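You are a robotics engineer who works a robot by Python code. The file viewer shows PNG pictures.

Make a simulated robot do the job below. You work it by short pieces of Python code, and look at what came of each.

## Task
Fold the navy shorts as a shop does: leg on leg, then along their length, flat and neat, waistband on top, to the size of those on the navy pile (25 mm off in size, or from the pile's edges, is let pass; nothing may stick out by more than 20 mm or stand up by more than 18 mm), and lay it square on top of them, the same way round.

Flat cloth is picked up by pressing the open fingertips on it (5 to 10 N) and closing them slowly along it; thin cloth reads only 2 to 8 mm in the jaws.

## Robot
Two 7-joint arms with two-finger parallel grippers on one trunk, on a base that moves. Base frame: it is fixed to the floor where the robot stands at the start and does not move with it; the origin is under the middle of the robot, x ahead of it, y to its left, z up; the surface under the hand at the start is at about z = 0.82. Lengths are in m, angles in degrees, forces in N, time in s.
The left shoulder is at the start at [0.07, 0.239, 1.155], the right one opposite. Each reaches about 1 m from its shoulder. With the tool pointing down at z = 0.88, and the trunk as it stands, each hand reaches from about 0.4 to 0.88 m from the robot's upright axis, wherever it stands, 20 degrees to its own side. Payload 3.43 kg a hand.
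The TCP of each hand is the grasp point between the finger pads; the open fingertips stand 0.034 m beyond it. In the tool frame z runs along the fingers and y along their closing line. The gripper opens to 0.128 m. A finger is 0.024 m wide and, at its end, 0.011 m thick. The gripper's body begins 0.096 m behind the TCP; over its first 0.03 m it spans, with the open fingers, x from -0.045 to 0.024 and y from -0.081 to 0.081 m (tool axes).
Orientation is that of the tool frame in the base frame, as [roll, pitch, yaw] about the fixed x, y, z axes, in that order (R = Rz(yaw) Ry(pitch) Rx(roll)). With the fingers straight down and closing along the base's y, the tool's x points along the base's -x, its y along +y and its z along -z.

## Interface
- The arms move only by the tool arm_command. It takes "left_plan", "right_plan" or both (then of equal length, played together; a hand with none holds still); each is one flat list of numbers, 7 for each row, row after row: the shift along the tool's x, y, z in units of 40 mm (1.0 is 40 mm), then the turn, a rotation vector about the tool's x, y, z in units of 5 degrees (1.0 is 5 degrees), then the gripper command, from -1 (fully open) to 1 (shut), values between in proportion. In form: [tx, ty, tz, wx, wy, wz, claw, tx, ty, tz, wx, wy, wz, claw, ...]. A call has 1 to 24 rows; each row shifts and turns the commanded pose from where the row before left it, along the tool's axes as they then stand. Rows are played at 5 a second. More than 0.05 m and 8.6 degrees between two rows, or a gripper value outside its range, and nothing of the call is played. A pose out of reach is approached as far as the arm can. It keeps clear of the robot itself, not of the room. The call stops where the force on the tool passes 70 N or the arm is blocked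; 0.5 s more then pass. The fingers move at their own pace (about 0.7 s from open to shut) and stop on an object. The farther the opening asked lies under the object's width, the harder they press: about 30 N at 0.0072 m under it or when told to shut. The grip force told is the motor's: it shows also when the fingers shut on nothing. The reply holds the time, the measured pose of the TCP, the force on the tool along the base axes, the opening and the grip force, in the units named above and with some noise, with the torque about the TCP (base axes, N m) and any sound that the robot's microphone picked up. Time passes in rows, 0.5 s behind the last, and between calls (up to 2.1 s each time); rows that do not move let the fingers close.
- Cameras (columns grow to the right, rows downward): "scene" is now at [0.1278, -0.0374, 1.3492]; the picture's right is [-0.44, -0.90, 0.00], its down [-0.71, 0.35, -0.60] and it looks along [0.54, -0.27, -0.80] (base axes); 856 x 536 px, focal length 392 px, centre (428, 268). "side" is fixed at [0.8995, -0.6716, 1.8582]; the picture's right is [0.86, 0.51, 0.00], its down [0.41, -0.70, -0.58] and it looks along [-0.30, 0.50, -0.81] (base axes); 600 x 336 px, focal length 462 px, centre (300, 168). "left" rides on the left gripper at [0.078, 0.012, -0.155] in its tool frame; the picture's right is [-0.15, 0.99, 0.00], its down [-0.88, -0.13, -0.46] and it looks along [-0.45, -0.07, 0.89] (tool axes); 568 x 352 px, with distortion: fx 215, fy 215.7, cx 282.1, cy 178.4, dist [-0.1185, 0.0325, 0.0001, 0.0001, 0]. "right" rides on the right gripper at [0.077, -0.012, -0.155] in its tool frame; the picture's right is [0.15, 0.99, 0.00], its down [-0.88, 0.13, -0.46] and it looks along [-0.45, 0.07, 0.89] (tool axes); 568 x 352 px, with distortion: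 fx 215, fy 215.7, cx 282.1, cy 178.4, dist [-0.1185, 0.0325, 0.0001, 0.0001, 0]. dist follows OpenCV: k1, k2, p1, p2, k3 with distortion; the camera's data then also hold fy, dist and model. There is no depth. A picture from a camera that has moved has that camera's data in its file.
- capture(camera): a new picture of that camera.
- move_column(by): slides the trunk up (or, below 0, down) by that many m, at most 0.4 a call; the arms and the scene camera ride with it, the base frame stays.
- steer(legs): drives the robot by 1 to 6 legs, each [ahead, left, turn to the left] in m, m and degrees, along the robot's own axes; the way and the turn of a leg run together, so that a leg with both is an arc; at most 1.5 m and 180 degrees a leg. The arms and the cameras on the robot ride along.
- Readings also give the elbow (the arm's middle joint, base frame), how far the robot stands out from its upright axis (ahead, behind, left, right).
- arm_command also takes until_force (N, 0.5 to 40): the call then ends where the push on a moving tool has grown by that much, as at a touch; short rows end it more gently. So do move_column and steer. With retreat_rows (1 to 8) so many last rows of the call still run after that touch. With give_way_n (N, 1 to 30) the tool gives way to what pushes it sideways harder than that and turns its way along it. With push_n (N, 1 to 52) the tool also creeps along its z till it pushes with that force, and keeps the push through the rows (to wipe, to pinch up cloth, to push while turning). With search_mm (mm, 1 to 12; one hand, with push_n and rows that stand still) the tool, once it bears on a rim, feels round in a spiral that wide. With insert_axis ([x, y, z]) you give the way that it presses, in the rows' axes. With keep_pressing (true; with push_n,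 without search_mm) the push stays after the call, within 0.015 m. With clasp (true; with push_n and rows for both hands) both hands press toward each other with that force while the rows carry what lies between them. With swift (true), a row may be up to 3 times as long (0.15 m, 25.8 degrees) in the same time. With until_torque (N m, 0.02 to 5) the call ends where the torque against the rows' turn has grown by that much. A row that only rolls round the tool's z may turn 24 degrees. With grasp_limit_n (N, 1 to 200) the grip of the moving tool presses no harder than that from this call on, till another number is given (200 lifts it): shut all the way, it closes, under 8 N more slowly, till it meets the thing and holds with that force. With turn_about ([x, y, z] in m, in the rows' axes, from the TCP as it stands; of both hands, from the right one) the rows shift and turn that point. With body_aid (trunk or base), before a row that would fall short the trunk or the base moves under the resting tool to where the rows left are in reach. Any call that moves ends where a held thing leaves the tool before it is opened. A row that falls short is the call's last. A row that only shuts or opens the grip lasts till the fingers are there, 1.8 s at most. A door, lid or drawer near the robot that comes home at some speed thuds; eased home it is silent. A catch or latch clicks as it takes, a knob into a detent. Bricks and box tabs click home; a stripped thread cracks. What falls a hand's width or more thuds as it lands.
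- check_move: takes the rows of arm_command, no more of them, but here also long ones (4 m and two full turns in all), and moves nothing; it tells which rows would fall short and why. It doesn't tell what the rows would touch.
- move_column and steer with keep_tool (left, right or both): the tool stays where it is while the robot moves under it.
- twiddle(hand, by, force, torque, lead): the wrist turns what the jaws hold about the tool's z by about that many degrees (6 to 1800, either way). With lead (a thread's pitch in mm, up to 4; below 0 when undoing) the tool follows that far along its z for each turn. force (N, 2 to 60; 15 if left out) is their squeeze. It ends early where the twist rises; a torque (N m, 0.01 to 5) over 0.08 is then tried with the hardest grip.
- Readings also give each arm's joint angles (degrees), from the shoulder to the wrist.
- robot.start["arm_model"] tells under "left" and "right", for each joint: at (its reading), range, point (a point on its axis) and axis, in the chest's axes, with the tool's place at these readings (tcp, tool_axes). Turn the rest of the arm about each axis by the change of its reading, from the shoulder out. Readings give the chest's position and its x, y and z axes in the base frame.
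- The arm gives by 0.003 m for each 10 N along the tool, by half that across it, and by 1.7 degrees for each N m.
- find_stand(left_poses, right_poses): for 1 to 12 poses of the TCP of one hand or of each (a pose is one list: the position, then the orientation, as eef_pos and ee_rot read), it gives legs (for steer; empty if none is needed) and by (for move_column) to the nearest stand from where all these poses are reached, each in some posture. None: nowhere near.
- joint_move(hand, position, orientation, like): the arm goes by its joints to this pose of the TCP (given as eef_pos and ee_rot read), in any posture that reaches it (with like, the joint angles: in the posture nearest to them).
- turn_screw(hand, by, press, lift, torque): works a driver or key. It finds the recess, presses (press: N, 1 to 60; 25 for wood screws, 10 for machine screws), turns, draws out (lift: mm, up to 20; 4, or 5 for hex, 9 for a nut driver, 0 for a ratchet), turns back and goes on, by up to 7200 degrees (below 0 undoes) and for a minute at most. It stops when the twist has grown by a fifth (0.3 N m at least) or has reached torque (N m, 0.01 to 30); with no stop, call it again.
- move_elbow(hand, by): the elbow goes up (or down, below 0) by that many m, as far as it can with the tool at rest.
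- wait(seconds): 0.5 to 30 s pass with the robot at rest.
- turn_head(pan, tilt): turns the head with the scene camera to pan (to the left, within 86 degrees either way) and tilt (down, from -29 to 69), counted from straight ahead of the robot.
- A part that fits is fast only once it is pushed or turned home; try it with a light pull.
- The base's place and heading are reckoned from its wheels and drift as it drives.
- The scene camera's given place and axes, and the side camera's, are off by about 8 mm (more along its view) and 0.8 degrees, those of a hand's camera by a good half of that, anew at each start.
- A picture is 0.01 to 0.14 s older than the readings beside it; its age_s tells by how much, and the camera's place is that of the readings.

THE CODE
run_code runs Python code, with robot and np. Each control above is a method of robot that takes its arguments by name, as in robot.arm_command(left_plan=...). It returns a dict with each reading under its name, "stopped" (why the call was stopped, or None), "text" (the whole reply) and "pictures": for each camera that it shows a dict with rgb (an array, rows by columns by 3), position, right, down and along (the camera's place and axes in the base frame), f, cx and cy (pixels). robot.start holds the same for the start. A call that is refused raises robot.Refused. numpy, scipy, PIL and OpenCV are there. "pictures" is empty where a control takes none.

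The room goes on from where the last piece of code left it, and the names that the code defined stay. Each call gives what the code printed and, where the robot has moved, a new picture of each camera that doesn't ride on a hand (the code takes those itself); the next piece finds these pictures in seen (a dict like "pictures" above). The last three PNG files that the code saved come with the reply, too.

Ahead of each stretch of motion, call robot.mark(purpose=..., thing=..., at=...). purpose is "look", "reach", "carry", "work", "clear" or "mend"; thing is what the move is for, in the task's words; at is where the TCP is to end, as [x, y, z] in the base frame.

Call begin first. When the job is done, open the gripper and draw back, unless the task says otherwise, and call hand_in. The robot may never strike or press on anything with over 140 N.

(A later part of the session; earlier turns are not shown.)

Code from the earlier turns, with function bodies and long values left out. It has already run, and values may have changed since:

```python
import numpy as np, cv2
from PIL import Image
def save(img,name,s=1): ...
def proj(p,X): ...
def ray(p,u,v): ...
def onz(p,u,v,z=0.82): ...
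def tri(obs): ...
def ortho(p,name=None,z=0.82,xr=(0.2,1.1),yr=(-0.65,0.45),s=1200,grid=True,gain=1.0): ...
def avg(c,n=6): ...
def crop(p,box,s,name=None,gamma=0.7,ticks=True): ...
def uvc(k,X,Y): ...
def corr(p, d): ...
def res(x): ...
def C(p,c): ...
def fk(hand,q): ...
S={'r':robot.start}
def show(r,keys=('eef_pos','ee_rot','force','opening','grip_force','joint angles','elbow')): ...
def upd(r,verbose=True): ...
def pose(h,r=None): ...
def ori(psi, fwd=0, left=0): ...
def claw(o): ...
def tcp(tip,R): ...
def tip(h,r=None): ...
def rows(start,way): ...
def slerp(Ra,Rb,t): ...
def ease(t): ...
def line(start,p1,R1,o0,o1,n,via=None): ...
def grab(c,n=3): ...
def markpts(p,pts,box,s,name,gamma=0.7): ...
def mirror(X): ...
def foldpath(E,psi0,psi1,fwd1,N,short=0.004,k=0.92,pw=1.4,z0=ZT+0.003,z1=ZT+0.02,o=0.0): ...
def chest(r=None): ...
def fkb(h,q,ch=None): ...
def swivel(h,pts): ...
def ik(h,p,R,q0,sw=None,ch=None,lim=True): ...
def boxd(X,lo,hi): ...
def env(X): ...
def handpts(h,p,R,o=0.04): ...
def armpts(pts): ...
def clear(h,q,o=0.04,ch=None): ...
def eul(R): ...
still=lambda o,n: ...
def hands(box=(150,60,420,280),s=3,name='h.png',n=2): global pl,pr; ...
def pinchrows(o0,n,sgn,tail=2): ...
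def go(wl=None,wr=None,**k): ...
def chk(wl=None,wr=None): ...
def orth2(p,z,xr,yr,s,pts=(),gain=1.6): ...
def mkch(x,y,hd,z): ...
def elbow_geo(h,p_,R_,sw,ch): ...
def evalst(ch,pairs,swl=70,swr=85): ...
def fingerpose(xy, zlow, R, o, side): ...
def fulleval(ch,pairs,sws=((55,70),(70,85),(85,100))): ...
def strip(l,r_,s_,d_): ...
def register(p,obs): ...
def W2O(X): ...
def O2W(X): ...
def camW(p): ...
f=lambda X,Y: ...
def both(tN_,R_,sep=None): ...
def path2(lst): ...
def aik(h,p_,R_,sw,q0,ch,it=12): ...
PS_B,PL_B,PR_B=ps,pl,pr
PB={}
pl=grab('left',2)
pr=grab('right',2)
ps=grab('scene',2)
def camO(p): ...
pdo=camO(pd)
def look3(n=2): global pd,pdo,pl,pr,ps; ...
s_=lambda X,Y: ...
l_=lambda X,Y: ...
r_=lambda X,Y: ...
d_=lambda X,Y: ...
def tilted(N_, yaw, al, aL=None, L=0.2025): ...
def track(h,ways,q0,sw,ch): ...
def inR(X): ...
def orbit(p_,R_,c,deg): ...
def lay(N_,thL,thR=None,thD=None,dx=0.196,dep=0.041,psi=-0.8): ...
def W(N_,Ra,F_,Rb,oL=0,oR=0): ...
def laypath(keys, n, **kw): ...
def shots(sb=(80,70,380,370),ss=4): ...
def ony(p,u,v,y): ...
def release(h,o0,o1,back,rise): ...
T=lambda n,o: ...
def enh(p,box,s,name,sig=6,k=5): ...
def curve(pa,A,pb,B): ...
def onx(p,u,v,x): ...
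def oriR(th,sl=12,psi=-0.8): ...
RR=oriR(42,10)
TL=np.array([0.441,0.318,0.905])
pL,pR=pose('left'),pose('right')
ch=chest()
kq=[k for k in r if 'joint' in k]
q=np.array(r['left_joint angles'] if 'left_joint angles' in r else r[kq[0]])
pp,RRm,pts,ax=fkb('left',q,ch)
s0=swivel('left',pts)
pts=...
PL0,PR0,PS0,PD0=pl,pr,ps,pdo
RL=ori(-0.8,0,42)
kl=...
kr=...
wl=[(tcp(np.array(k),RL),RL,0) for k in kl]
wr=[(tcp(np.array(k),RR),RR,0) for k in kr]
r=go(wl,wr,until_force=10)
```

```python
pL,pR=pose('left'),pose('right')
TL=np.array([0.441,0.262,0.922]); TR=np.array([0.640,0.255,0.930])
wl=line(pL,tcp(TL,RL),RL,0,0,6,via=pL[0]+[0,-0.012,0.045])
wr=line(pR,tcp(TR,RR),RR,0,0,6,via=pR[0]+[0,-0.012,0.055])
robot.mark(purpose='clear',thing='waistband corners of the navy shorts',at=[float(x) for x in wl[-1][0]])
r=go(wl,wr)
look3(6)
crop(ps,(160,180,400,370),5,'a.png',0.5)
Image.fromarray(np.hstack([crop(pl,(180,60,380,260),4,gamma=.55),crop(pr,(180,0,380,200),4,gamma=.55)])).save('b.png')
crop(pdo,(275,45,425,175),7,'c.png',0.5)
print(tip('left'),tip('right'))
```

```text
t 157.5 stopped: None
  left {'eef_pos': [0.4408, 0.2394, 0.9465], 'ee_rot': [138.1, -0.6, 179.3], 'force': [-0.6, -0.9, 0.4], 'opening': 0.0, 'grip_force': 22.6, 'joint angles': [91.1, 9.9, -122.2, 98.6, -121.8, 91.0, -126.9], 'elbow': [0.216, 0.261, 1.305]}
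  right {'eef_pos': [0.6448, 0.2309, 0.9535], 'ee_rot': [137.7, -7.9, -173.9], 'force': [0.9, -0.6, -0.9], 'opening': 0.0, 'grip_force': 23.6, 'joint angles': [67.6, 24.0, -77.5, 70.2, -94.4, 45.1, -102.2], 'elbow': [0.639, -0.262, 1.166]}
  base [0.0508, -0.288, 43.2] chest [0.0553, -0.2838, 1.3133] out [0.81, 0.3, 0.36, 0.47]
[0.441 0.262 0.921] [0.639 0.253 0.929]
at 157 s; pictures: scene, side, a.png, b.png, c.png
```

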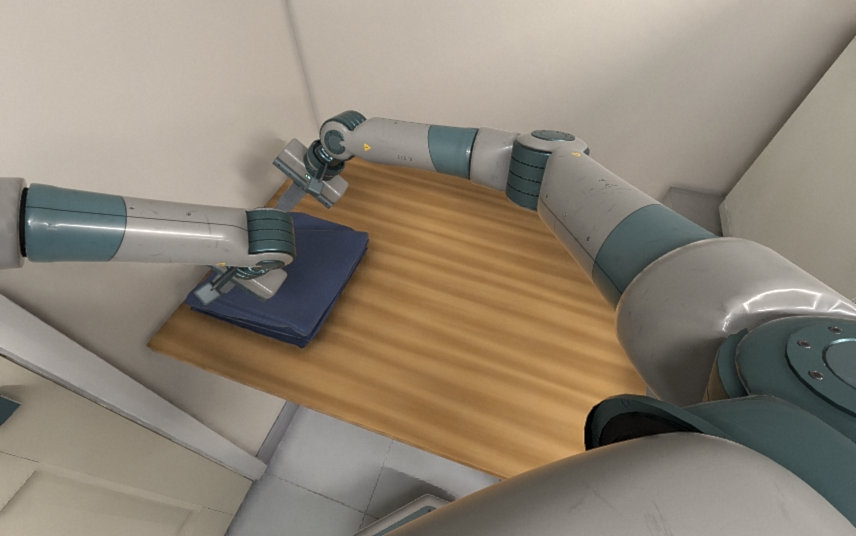

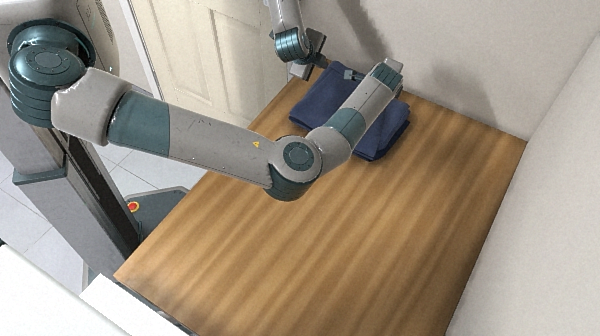

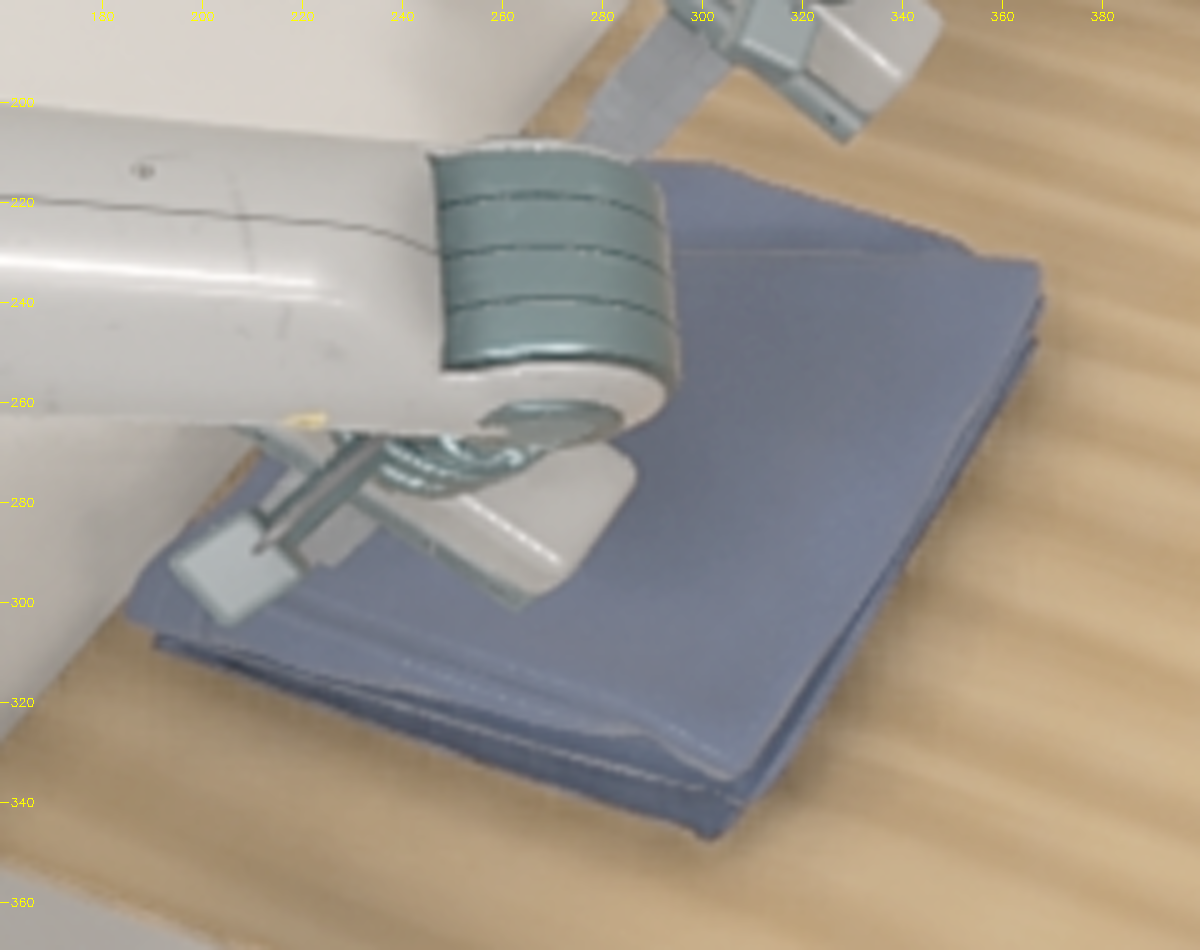

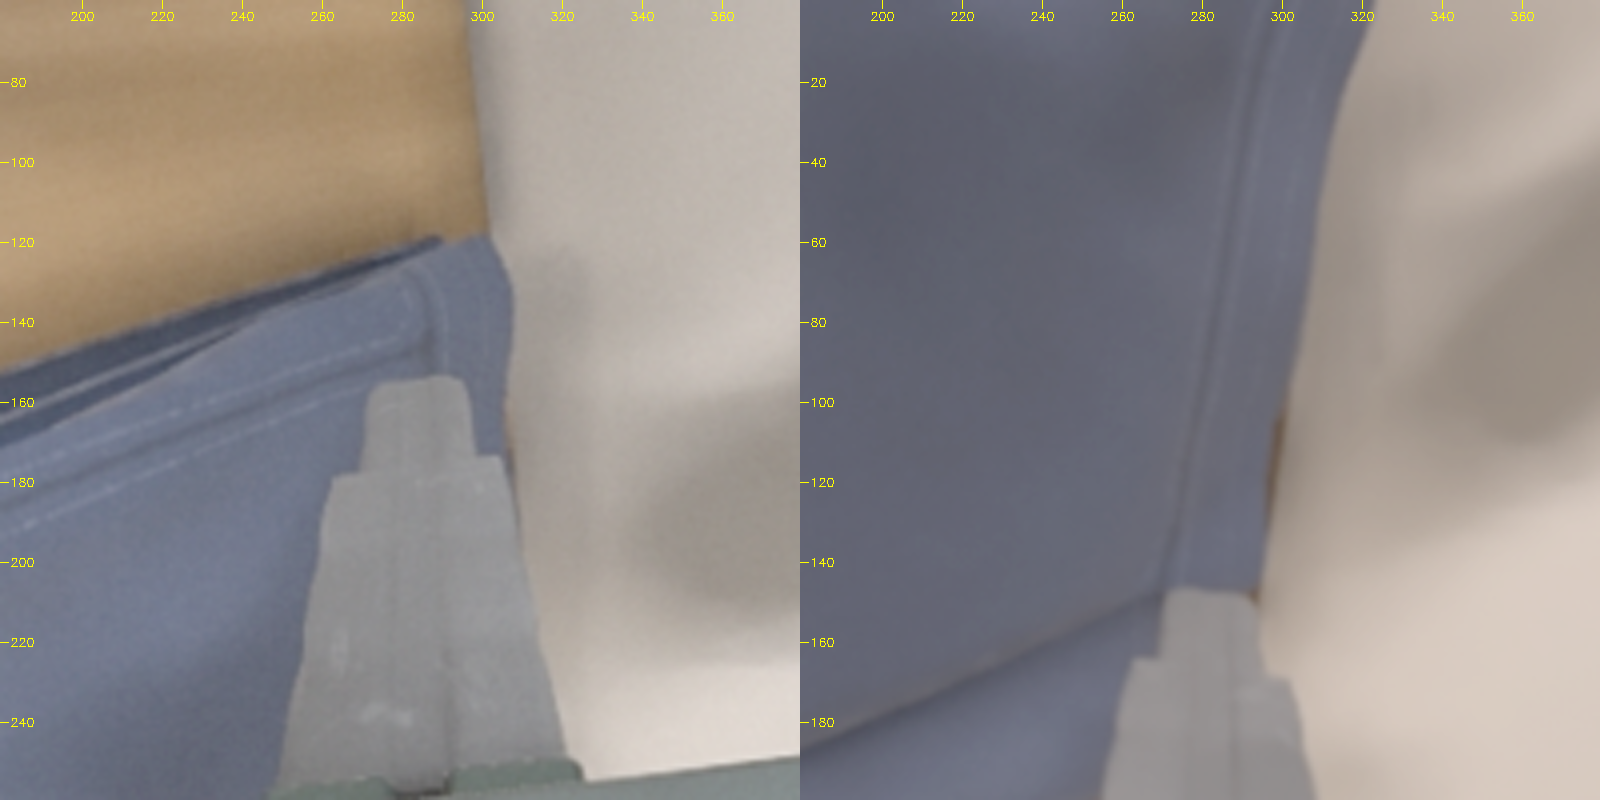

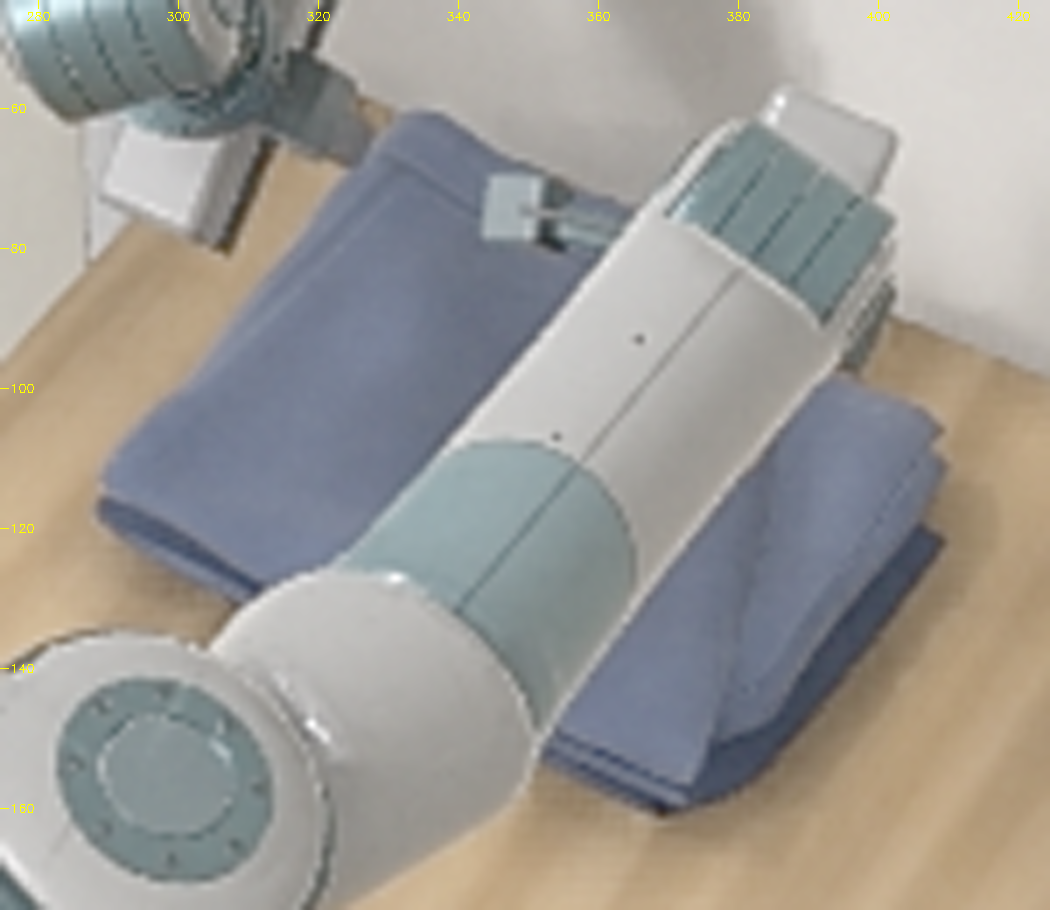

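```python
T('near band corner',[(pl,301.5,118.5),(ps,184.5,302.5)])
T('seam cross',[(pl,286,148),(pdo,331.5,68.3)])
print('apex',[np.round(ony(pdo,336,60.8,y),3) for y in (0.345,0.35)], [np.round(ony(pl,308,133,y),3) for y in (0.345,0.35)])
T('apex',[(pl,308,133),(pdo,336.5,61)])
for X in ([0.631,0.326,0.878],[0.634,0.333,0.868],[0.636,0.34,0.858],[0.605,0.328,0.868],[0.61,0.335,0.858]): print(X,proj(pr,np.array(X)),proj(pl,np.array(X)))
enh(pr,(255,85,325,165),12,'a.png',sig=3,k=6)
Image.fromarray(np.vstack([crop(pl,(0,0,568,352),2,gamma=.55),crop(pr,(0,0,568,352),2,gamma=.55)])).save('c.png')
enh(pdo,(283,52,363,132),12,'b.png',sig=2.5,k=5)
```

```text
near band corner [0.421 0.348 0.864] [array([-0.1, -0.1]), array([-0. , -0.1])]
seam cross [0.445 0.305 0.874] [array([-0.6,  0. ]), array([ 0.1, -0.2])]
apex [array([0.439, 0.345, 0.871]), array([0.437, 0.35 , 0.866])] [array([0.438, 0.345, 0.876]), array([0.44 , 0.35 , 0.871])]
apex [0.44  0.349 0.87 ] [array([-1.4,  0.2]), array([ 0.2, -0.6])]
[0.631, 0.326, 0.878] [296.104 141.514] [313.684 251.457]
[0.634, 0.333, 0.868] [294.05  142.352] [312.105 247.532]
[0.636, 0.34, 0.858] [292.25  142.442] [310.568 243.434]
[0.605, 0.328, 0.868] [294.451 121.072] [308.436 236.452]
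[0.61, 0.335, 0.858] [292.286 124.165] [307.121 233.843]
at 157 s; pictures: a.png, c.png, b.png
```

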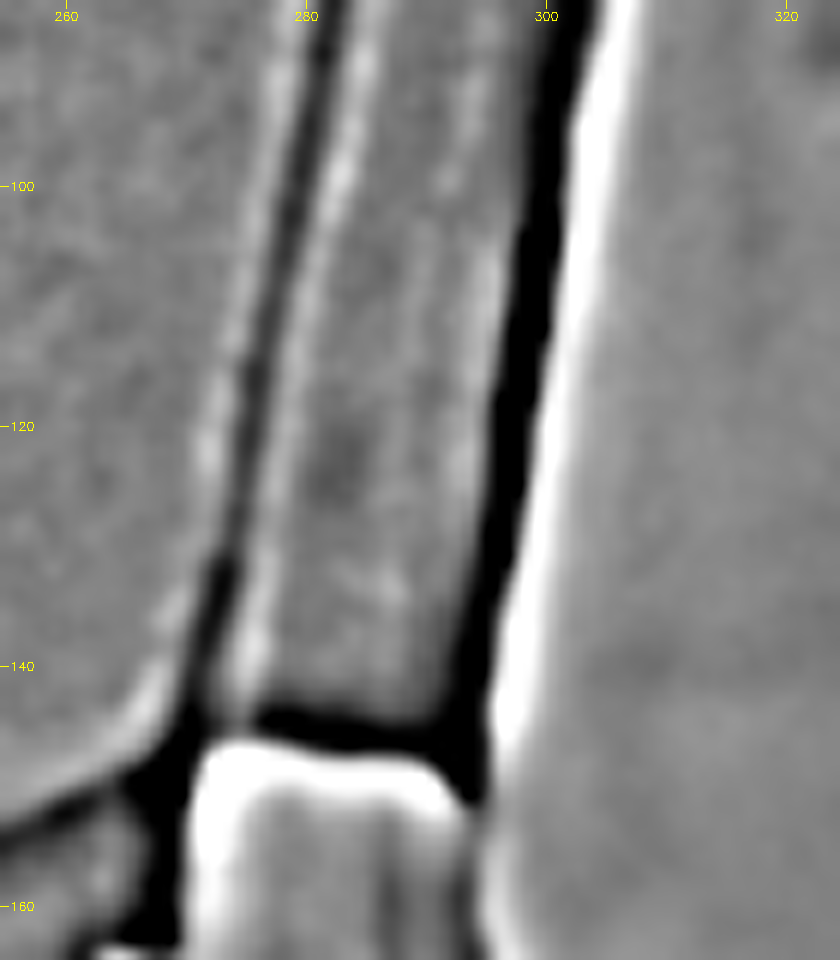

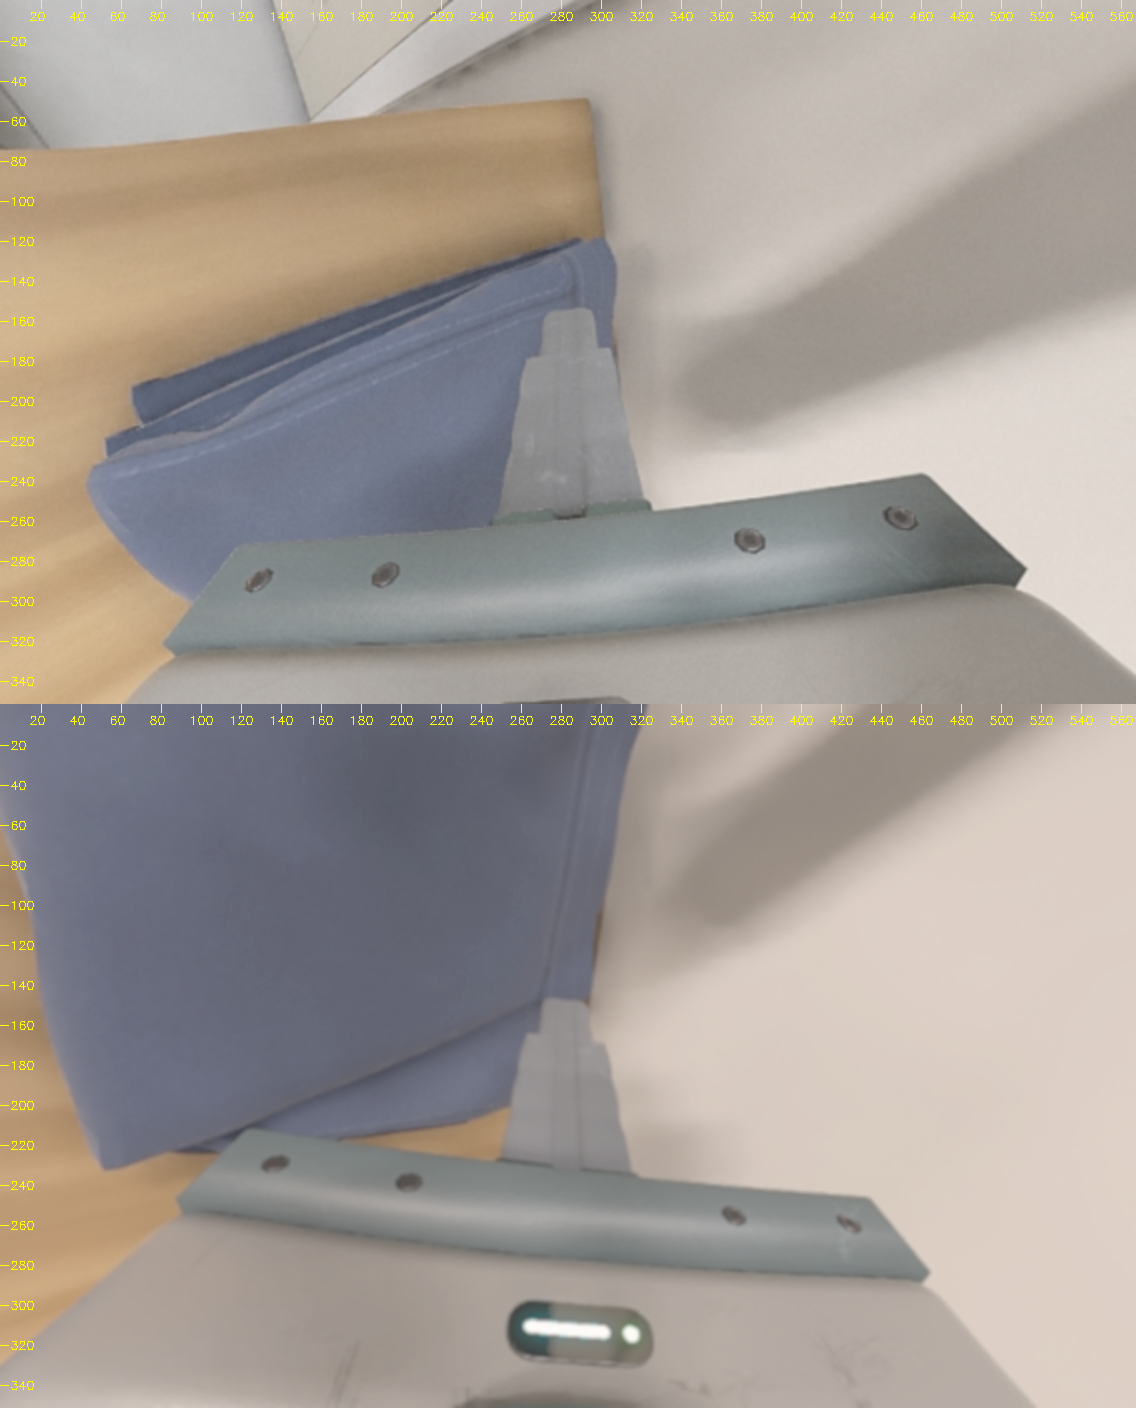

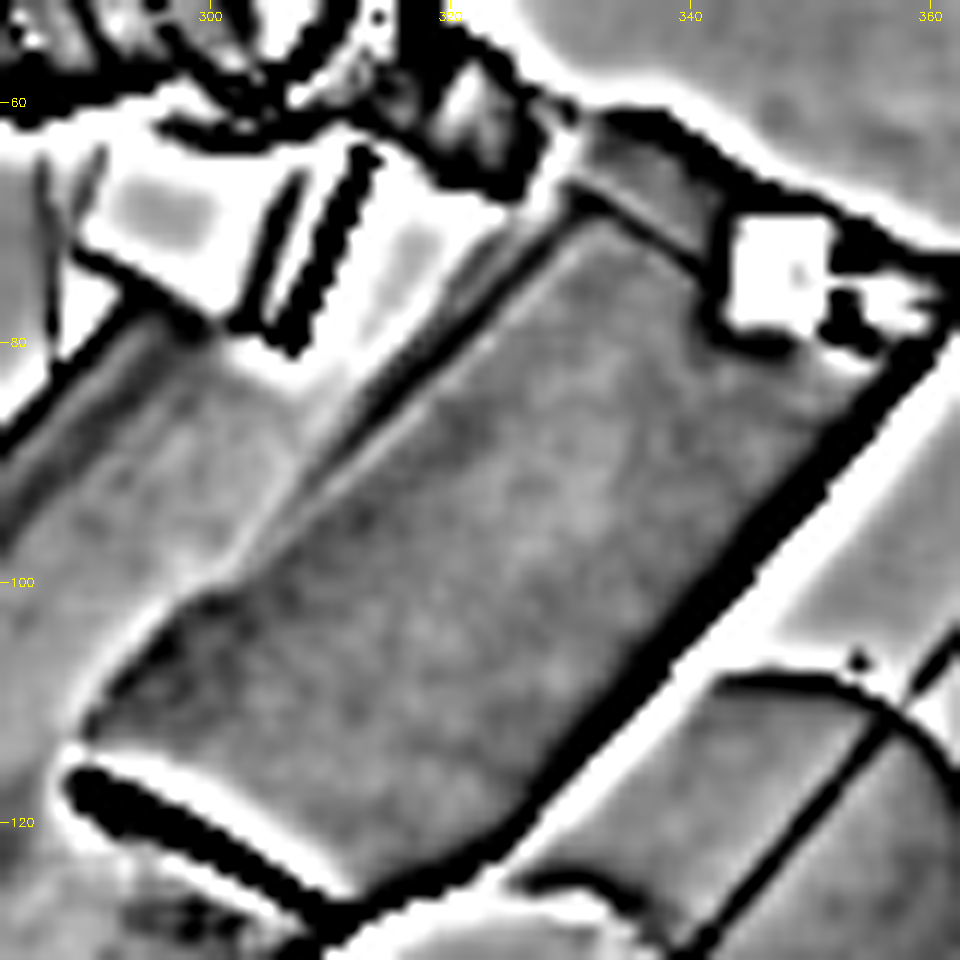

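```python
pL,pR=pose('left'),pose('right')
RL2=ori(-0.8,0,35); RR2=oriR(56,11)
TL=np.array([0.435,0.262,1.09]); TR=np.array([0.675,0.035,0.955])
wl=line(pL,tcp(TL,RL2),RL2,0.0,0.08,10)
wr=line(pR,tcp(TR,RR2),RR2,0.0,0.08,10,via=(pR[0]+tcp(TR,RR2))/2+[0,0.02,0.02])
q=np.array(S['r']['right_joint angles']); ch=chest(); pts=fkb('right',q,ch)[2]; sw=swivel('right',pts)
o=aik('right',wr[-1][0],RR2,sw,q,ch,it=30); print('right elbow',o[2][3],o[1])
q=np.array(S['r']['left_joint angles']); pts=fkb('left',q,ch)[2]; sw=swivel('left',pts)
o=aik('left',wl[-1][0],RL2,sw,q,ch,it=30); print('left elbow',o[2][3],o[1])
print('lowest right finger',[round(float((p+R.apply([0,-o_/2-0.011,0.034]))[2]),3) for p,R,o_ in wr])
if chk(wl,wr):
    robot.mark(purpose='clear',thing='folded navy shorts on the navy pile',at=[float(x) for x in wr[-1][0]])
    r=go(wl,wr)
    look3(8)
    crop(ps,(160,180,400,370),5,'a.png',0.5)
    Image.fromarray(np.hstack([crop(pl,(60,60,360,300),3,gamma=.55),crop(pr,(180,0,380,180),4,gamma=.55)])).save('b.png')
    crop(pdo,(275,45,425,175),7,'c.png',0.5)
    print(tip('left'),tip('right'))
```

```text
right elbow [ 0.642 -0.511  1.129] 5.854687611792499e-07
left elbow [0.169 0.279 1.431] 4.47184523425833e-06
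lowest right finger [0.923, 0.926, 0.928, 0.929, 0.928, 0.927, 0.924, 0.92, 0.916, 0.913]
every row is in reach
t 160.8 stopped: None
  left {'eef_pos': [0.4342, 0.2415, 1.1172], 'ee_rot': [144.9, -0.3, 179.5], 'force': [-0.9, -0.7, -0.3], 'opening': 0.0799, 'grip_force': 0.0, 'joint angles': [106.3, 17.4, -111.4, 105.5, -105.2, 94.2, -136.9], 'elbow': [0.163, 0.284, 1.419]}
  right {'eef_pos': [0.6811, 0.007, 0.9733], 'ee_rot': [123.6, -6.8, -171.4], 'force': [1.5, -0.7, -1.0], 'opening': 0.0799, 'grip_force': 0.0, 'joint angles': [51.0, 56.1, -66.8, 99.2, -80.5, 32.2, -120.7], 'elbow': [0.653, -0.514, 1.158]}
  base [0.0508, -0.288, 43.2] chest [0.0553, -0.2852, 1.3133] out [0.7, 0.3, 0.41, 0.66]
[0.434 0.261 1.089] [0.675 0.035 0.955]
at 161 s; pictures: scene, side, a.png, b.png, c.png
```

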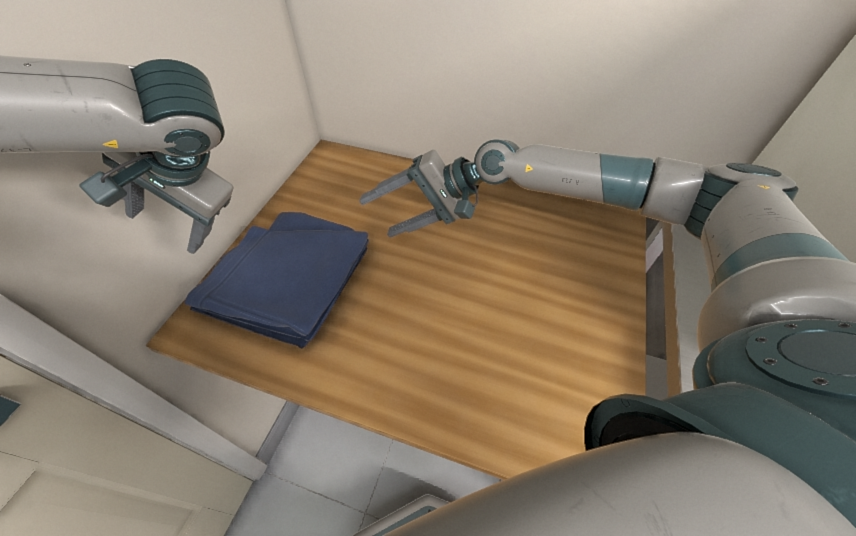

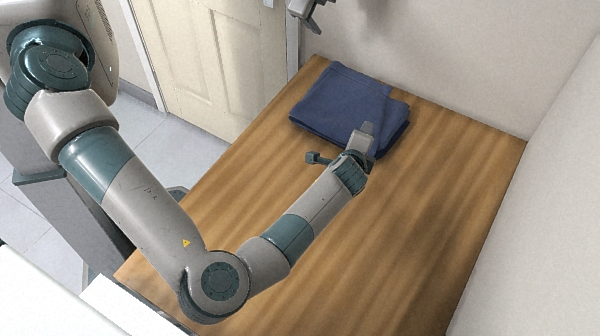

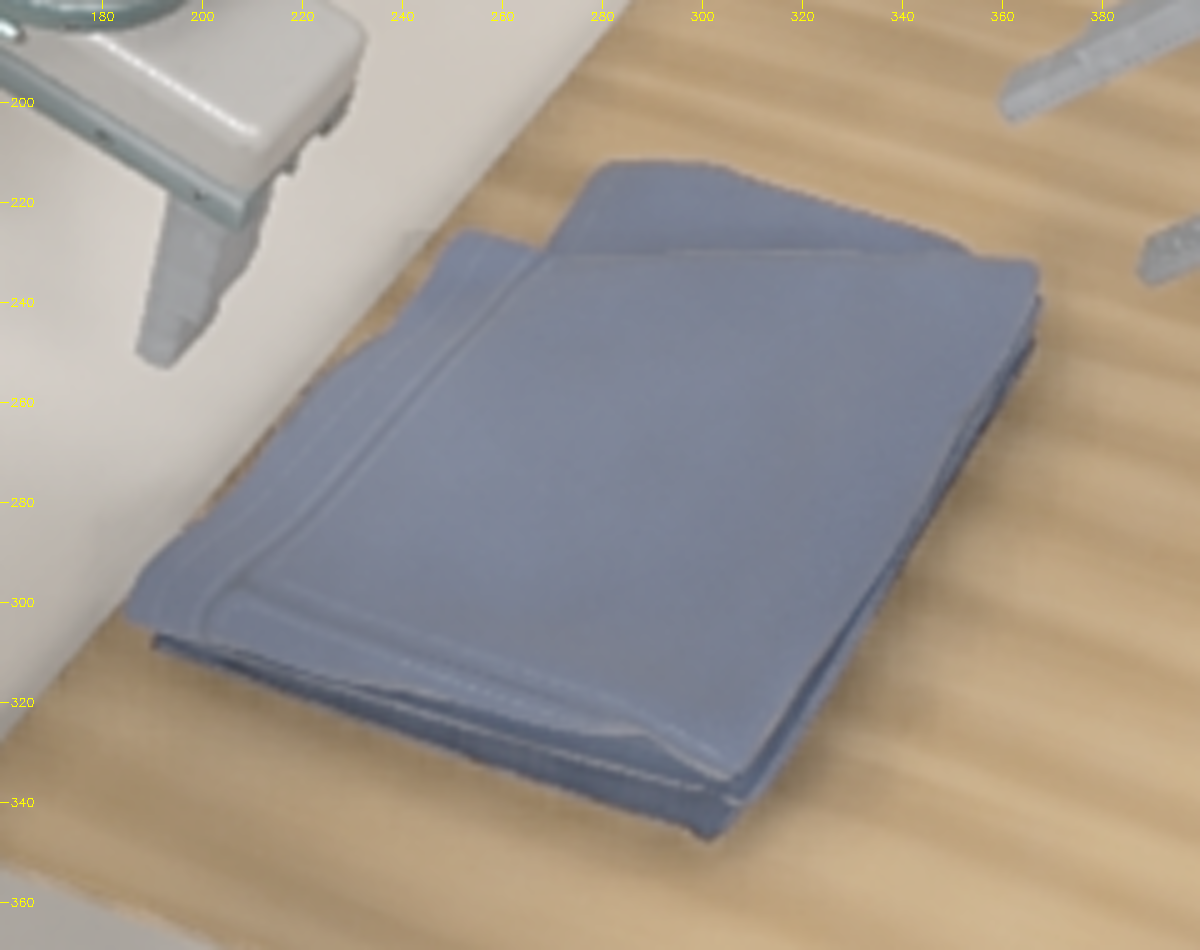

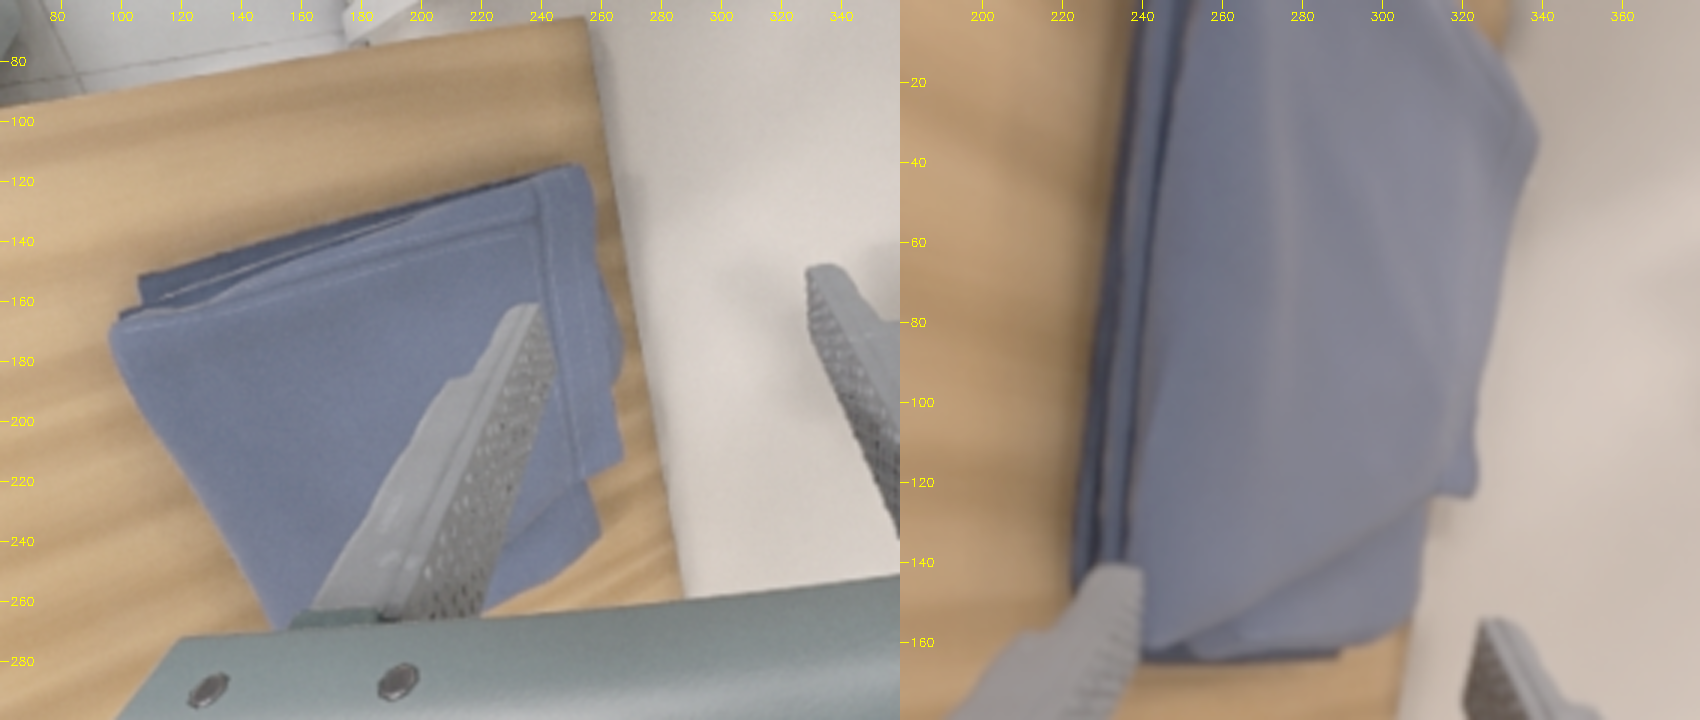

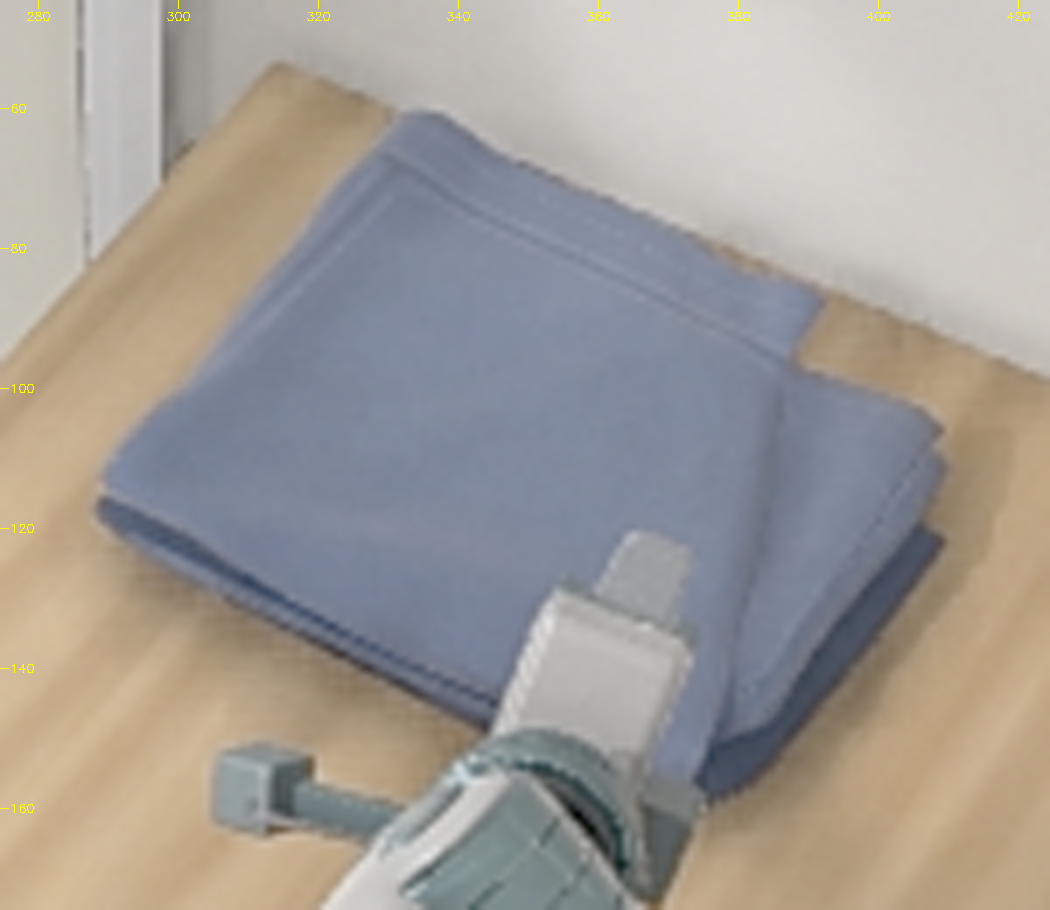

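```python
T('band far corner',[(ps,251.5,225.5),(pl,267,212),(pr,323.5,123.5),(pdo,392.3,87.3)])
T('band near corner',[(ps,184.5,302.5),(pl,254,115.5)])
T('band near apex',[(pr,339,35),(pdo,336.5,60.8)])
T('seam cross',[(ps,207.5,296),(pl,240,132),(pdo,331.5,68.5)])
T('hem far',[(ps,281,212),(pl,260,238),(pr,309,151),(pdo,406,102.5)])
T('hem tip',[(pr,301,159),(pdo,409.3,106)])
T('fold near',[(ps,305.5,336),(pl,97,168),(pdo,289.5,113.5)])
T('fold far',[(ps,367,232.5),(PD0,373.5,156.5)])
T('crotch',[(ps,287,327),(pl,129,164),(pdo,301.5,100.5)])
T('pile fold near low',[(ps,301.5,347.5),(pl,105.5,151.5)])
T('pile fold near top',[(ps,307,340.5),(pl,99.5,164)])
print('pile hem',onz(pdo,409.5,122,0.834))
im=np.hstack([orth2(ps,0.862,(0.38,0.78),(0.03,0.41),2000,list(PB.values())),orth2(PS_B,0.843,(0.38,0.78),(0.03,0.41),2000,list(PB.values()))])
Image.fromarray(im).save('a.png')
im=np.hstack([orth2(pdo,0.862,(0.38,0.78),(0.03,0.41),2000,list(PB.values())),orth2(pl,0.862,(0.38,0.78),(0.03,0.41),2000,list(PB.values()))])
Image.fromarray(im).save('b.png')
```

```text
band far corner [0.638 0.332 0.869] [array([0.5, 0.1]), array([0.5, 0.4]), array([-0.7, -0.6]), array([ 0.1, -0.6])]
band near corner [0.425 0.357 0.854] [array([ 0., -0.]), array([ 0., -0.])]
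band near apex [0.442 0.349 0.868] [array([ 0.2, -1.2]), array([0.7, 0.2])]
seam cross [0.444 0.311 0.868] [array([-0.9,  0.4]), array([-1.4,  0.3]), array([ 0.7, -0.3])]
hem far [0.7   0.298 0.862] [array([-0.8,  0.3]), array([-0.8,  0.5]), array([ 0.8, -0.7]), array([0.9, 0.6])]
hem tip [0.716 0.292 0.854] [array([ 2.9, -2.3]), array([1.1, 2.6])]
fold near [0.427 0.084 0.865] [array([ 0.5, -0.7]), array([-0.1, -1. ]), array([-0.,  0.])]
fold far [0.701 0.074 0.862] [array([1.1, 1.1]), array([ 0.8, -1. ])]
crotch [0.434 0.128 0.876] [array([-1.5, -3.9]), array([ 1.1, -1.4]), array([-2.2,  1.9])]
pile fold near low [0.415 0.098 0.829] [array([-0. ,  0.1]), array([0. , 0.1])]
pile fold near top [0.426 0.086 0.847] [array([ 0.4, -0.6]), array([-0.1, -0.8])]
pile hem [0.731 0.26  0.834]
at 161 s; pictures: a.png, b.png
```

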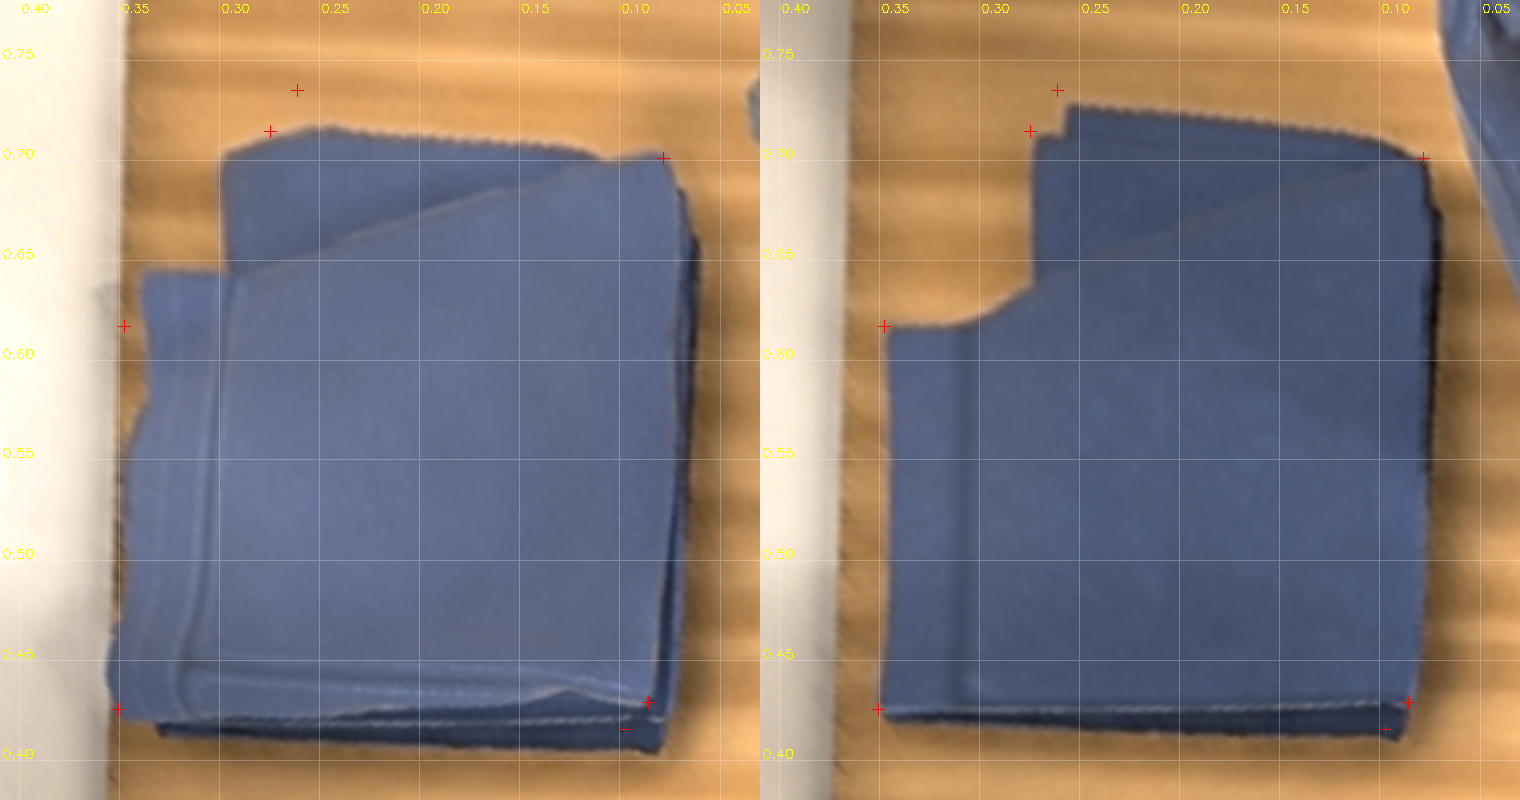

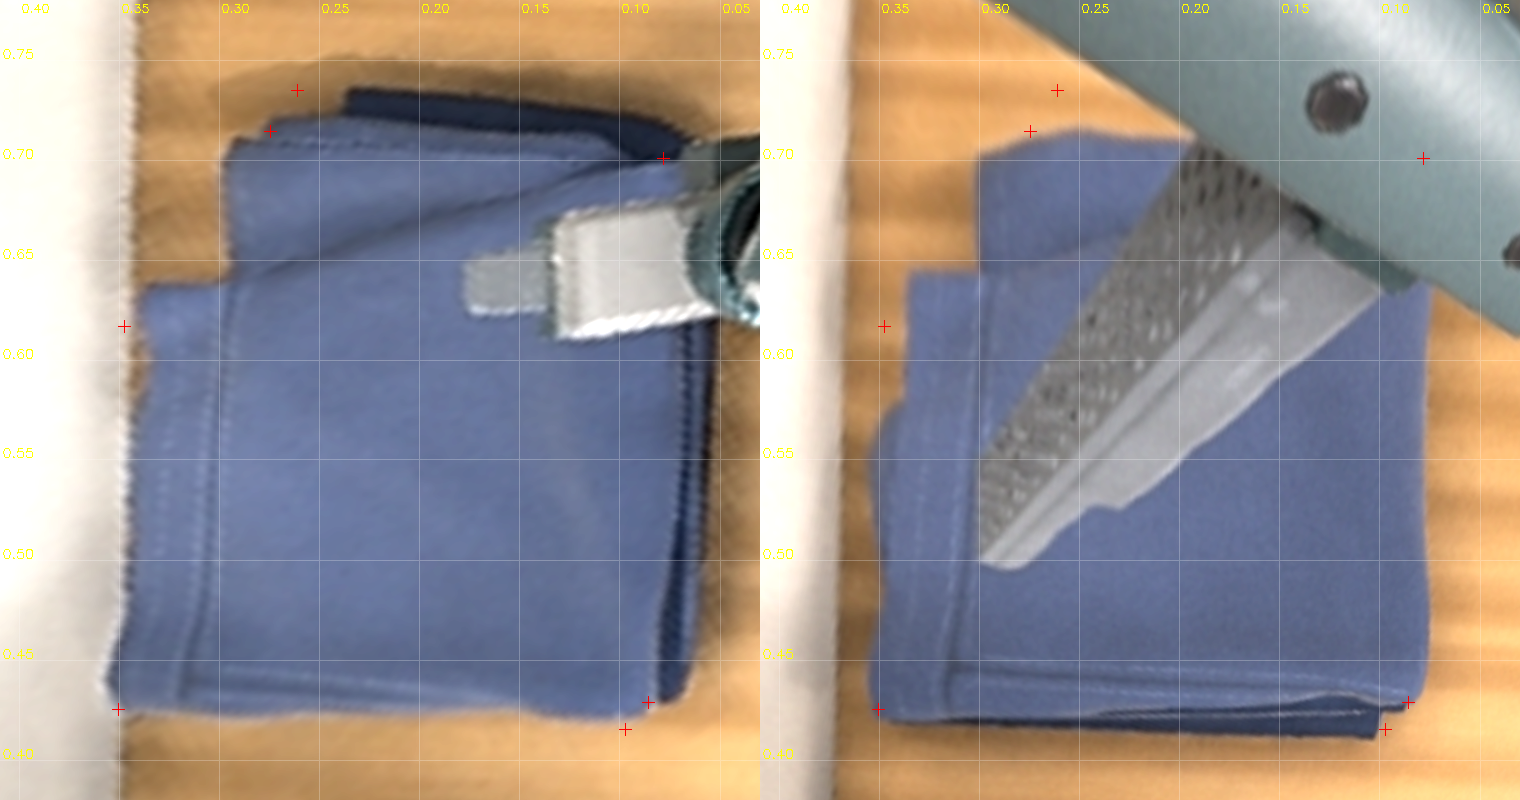

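```python
look3(10)
crop(pl,(230,105,290,245),8,'a.png',0.55)
crop(ps,(180,205,290,310),10,'b.png',0.5)
enh(pl,(90,105,290,275),6,'c.png',sig=8,k=6)
```

```text
at 161 s; pictures: a.png, b.png, c.png
```

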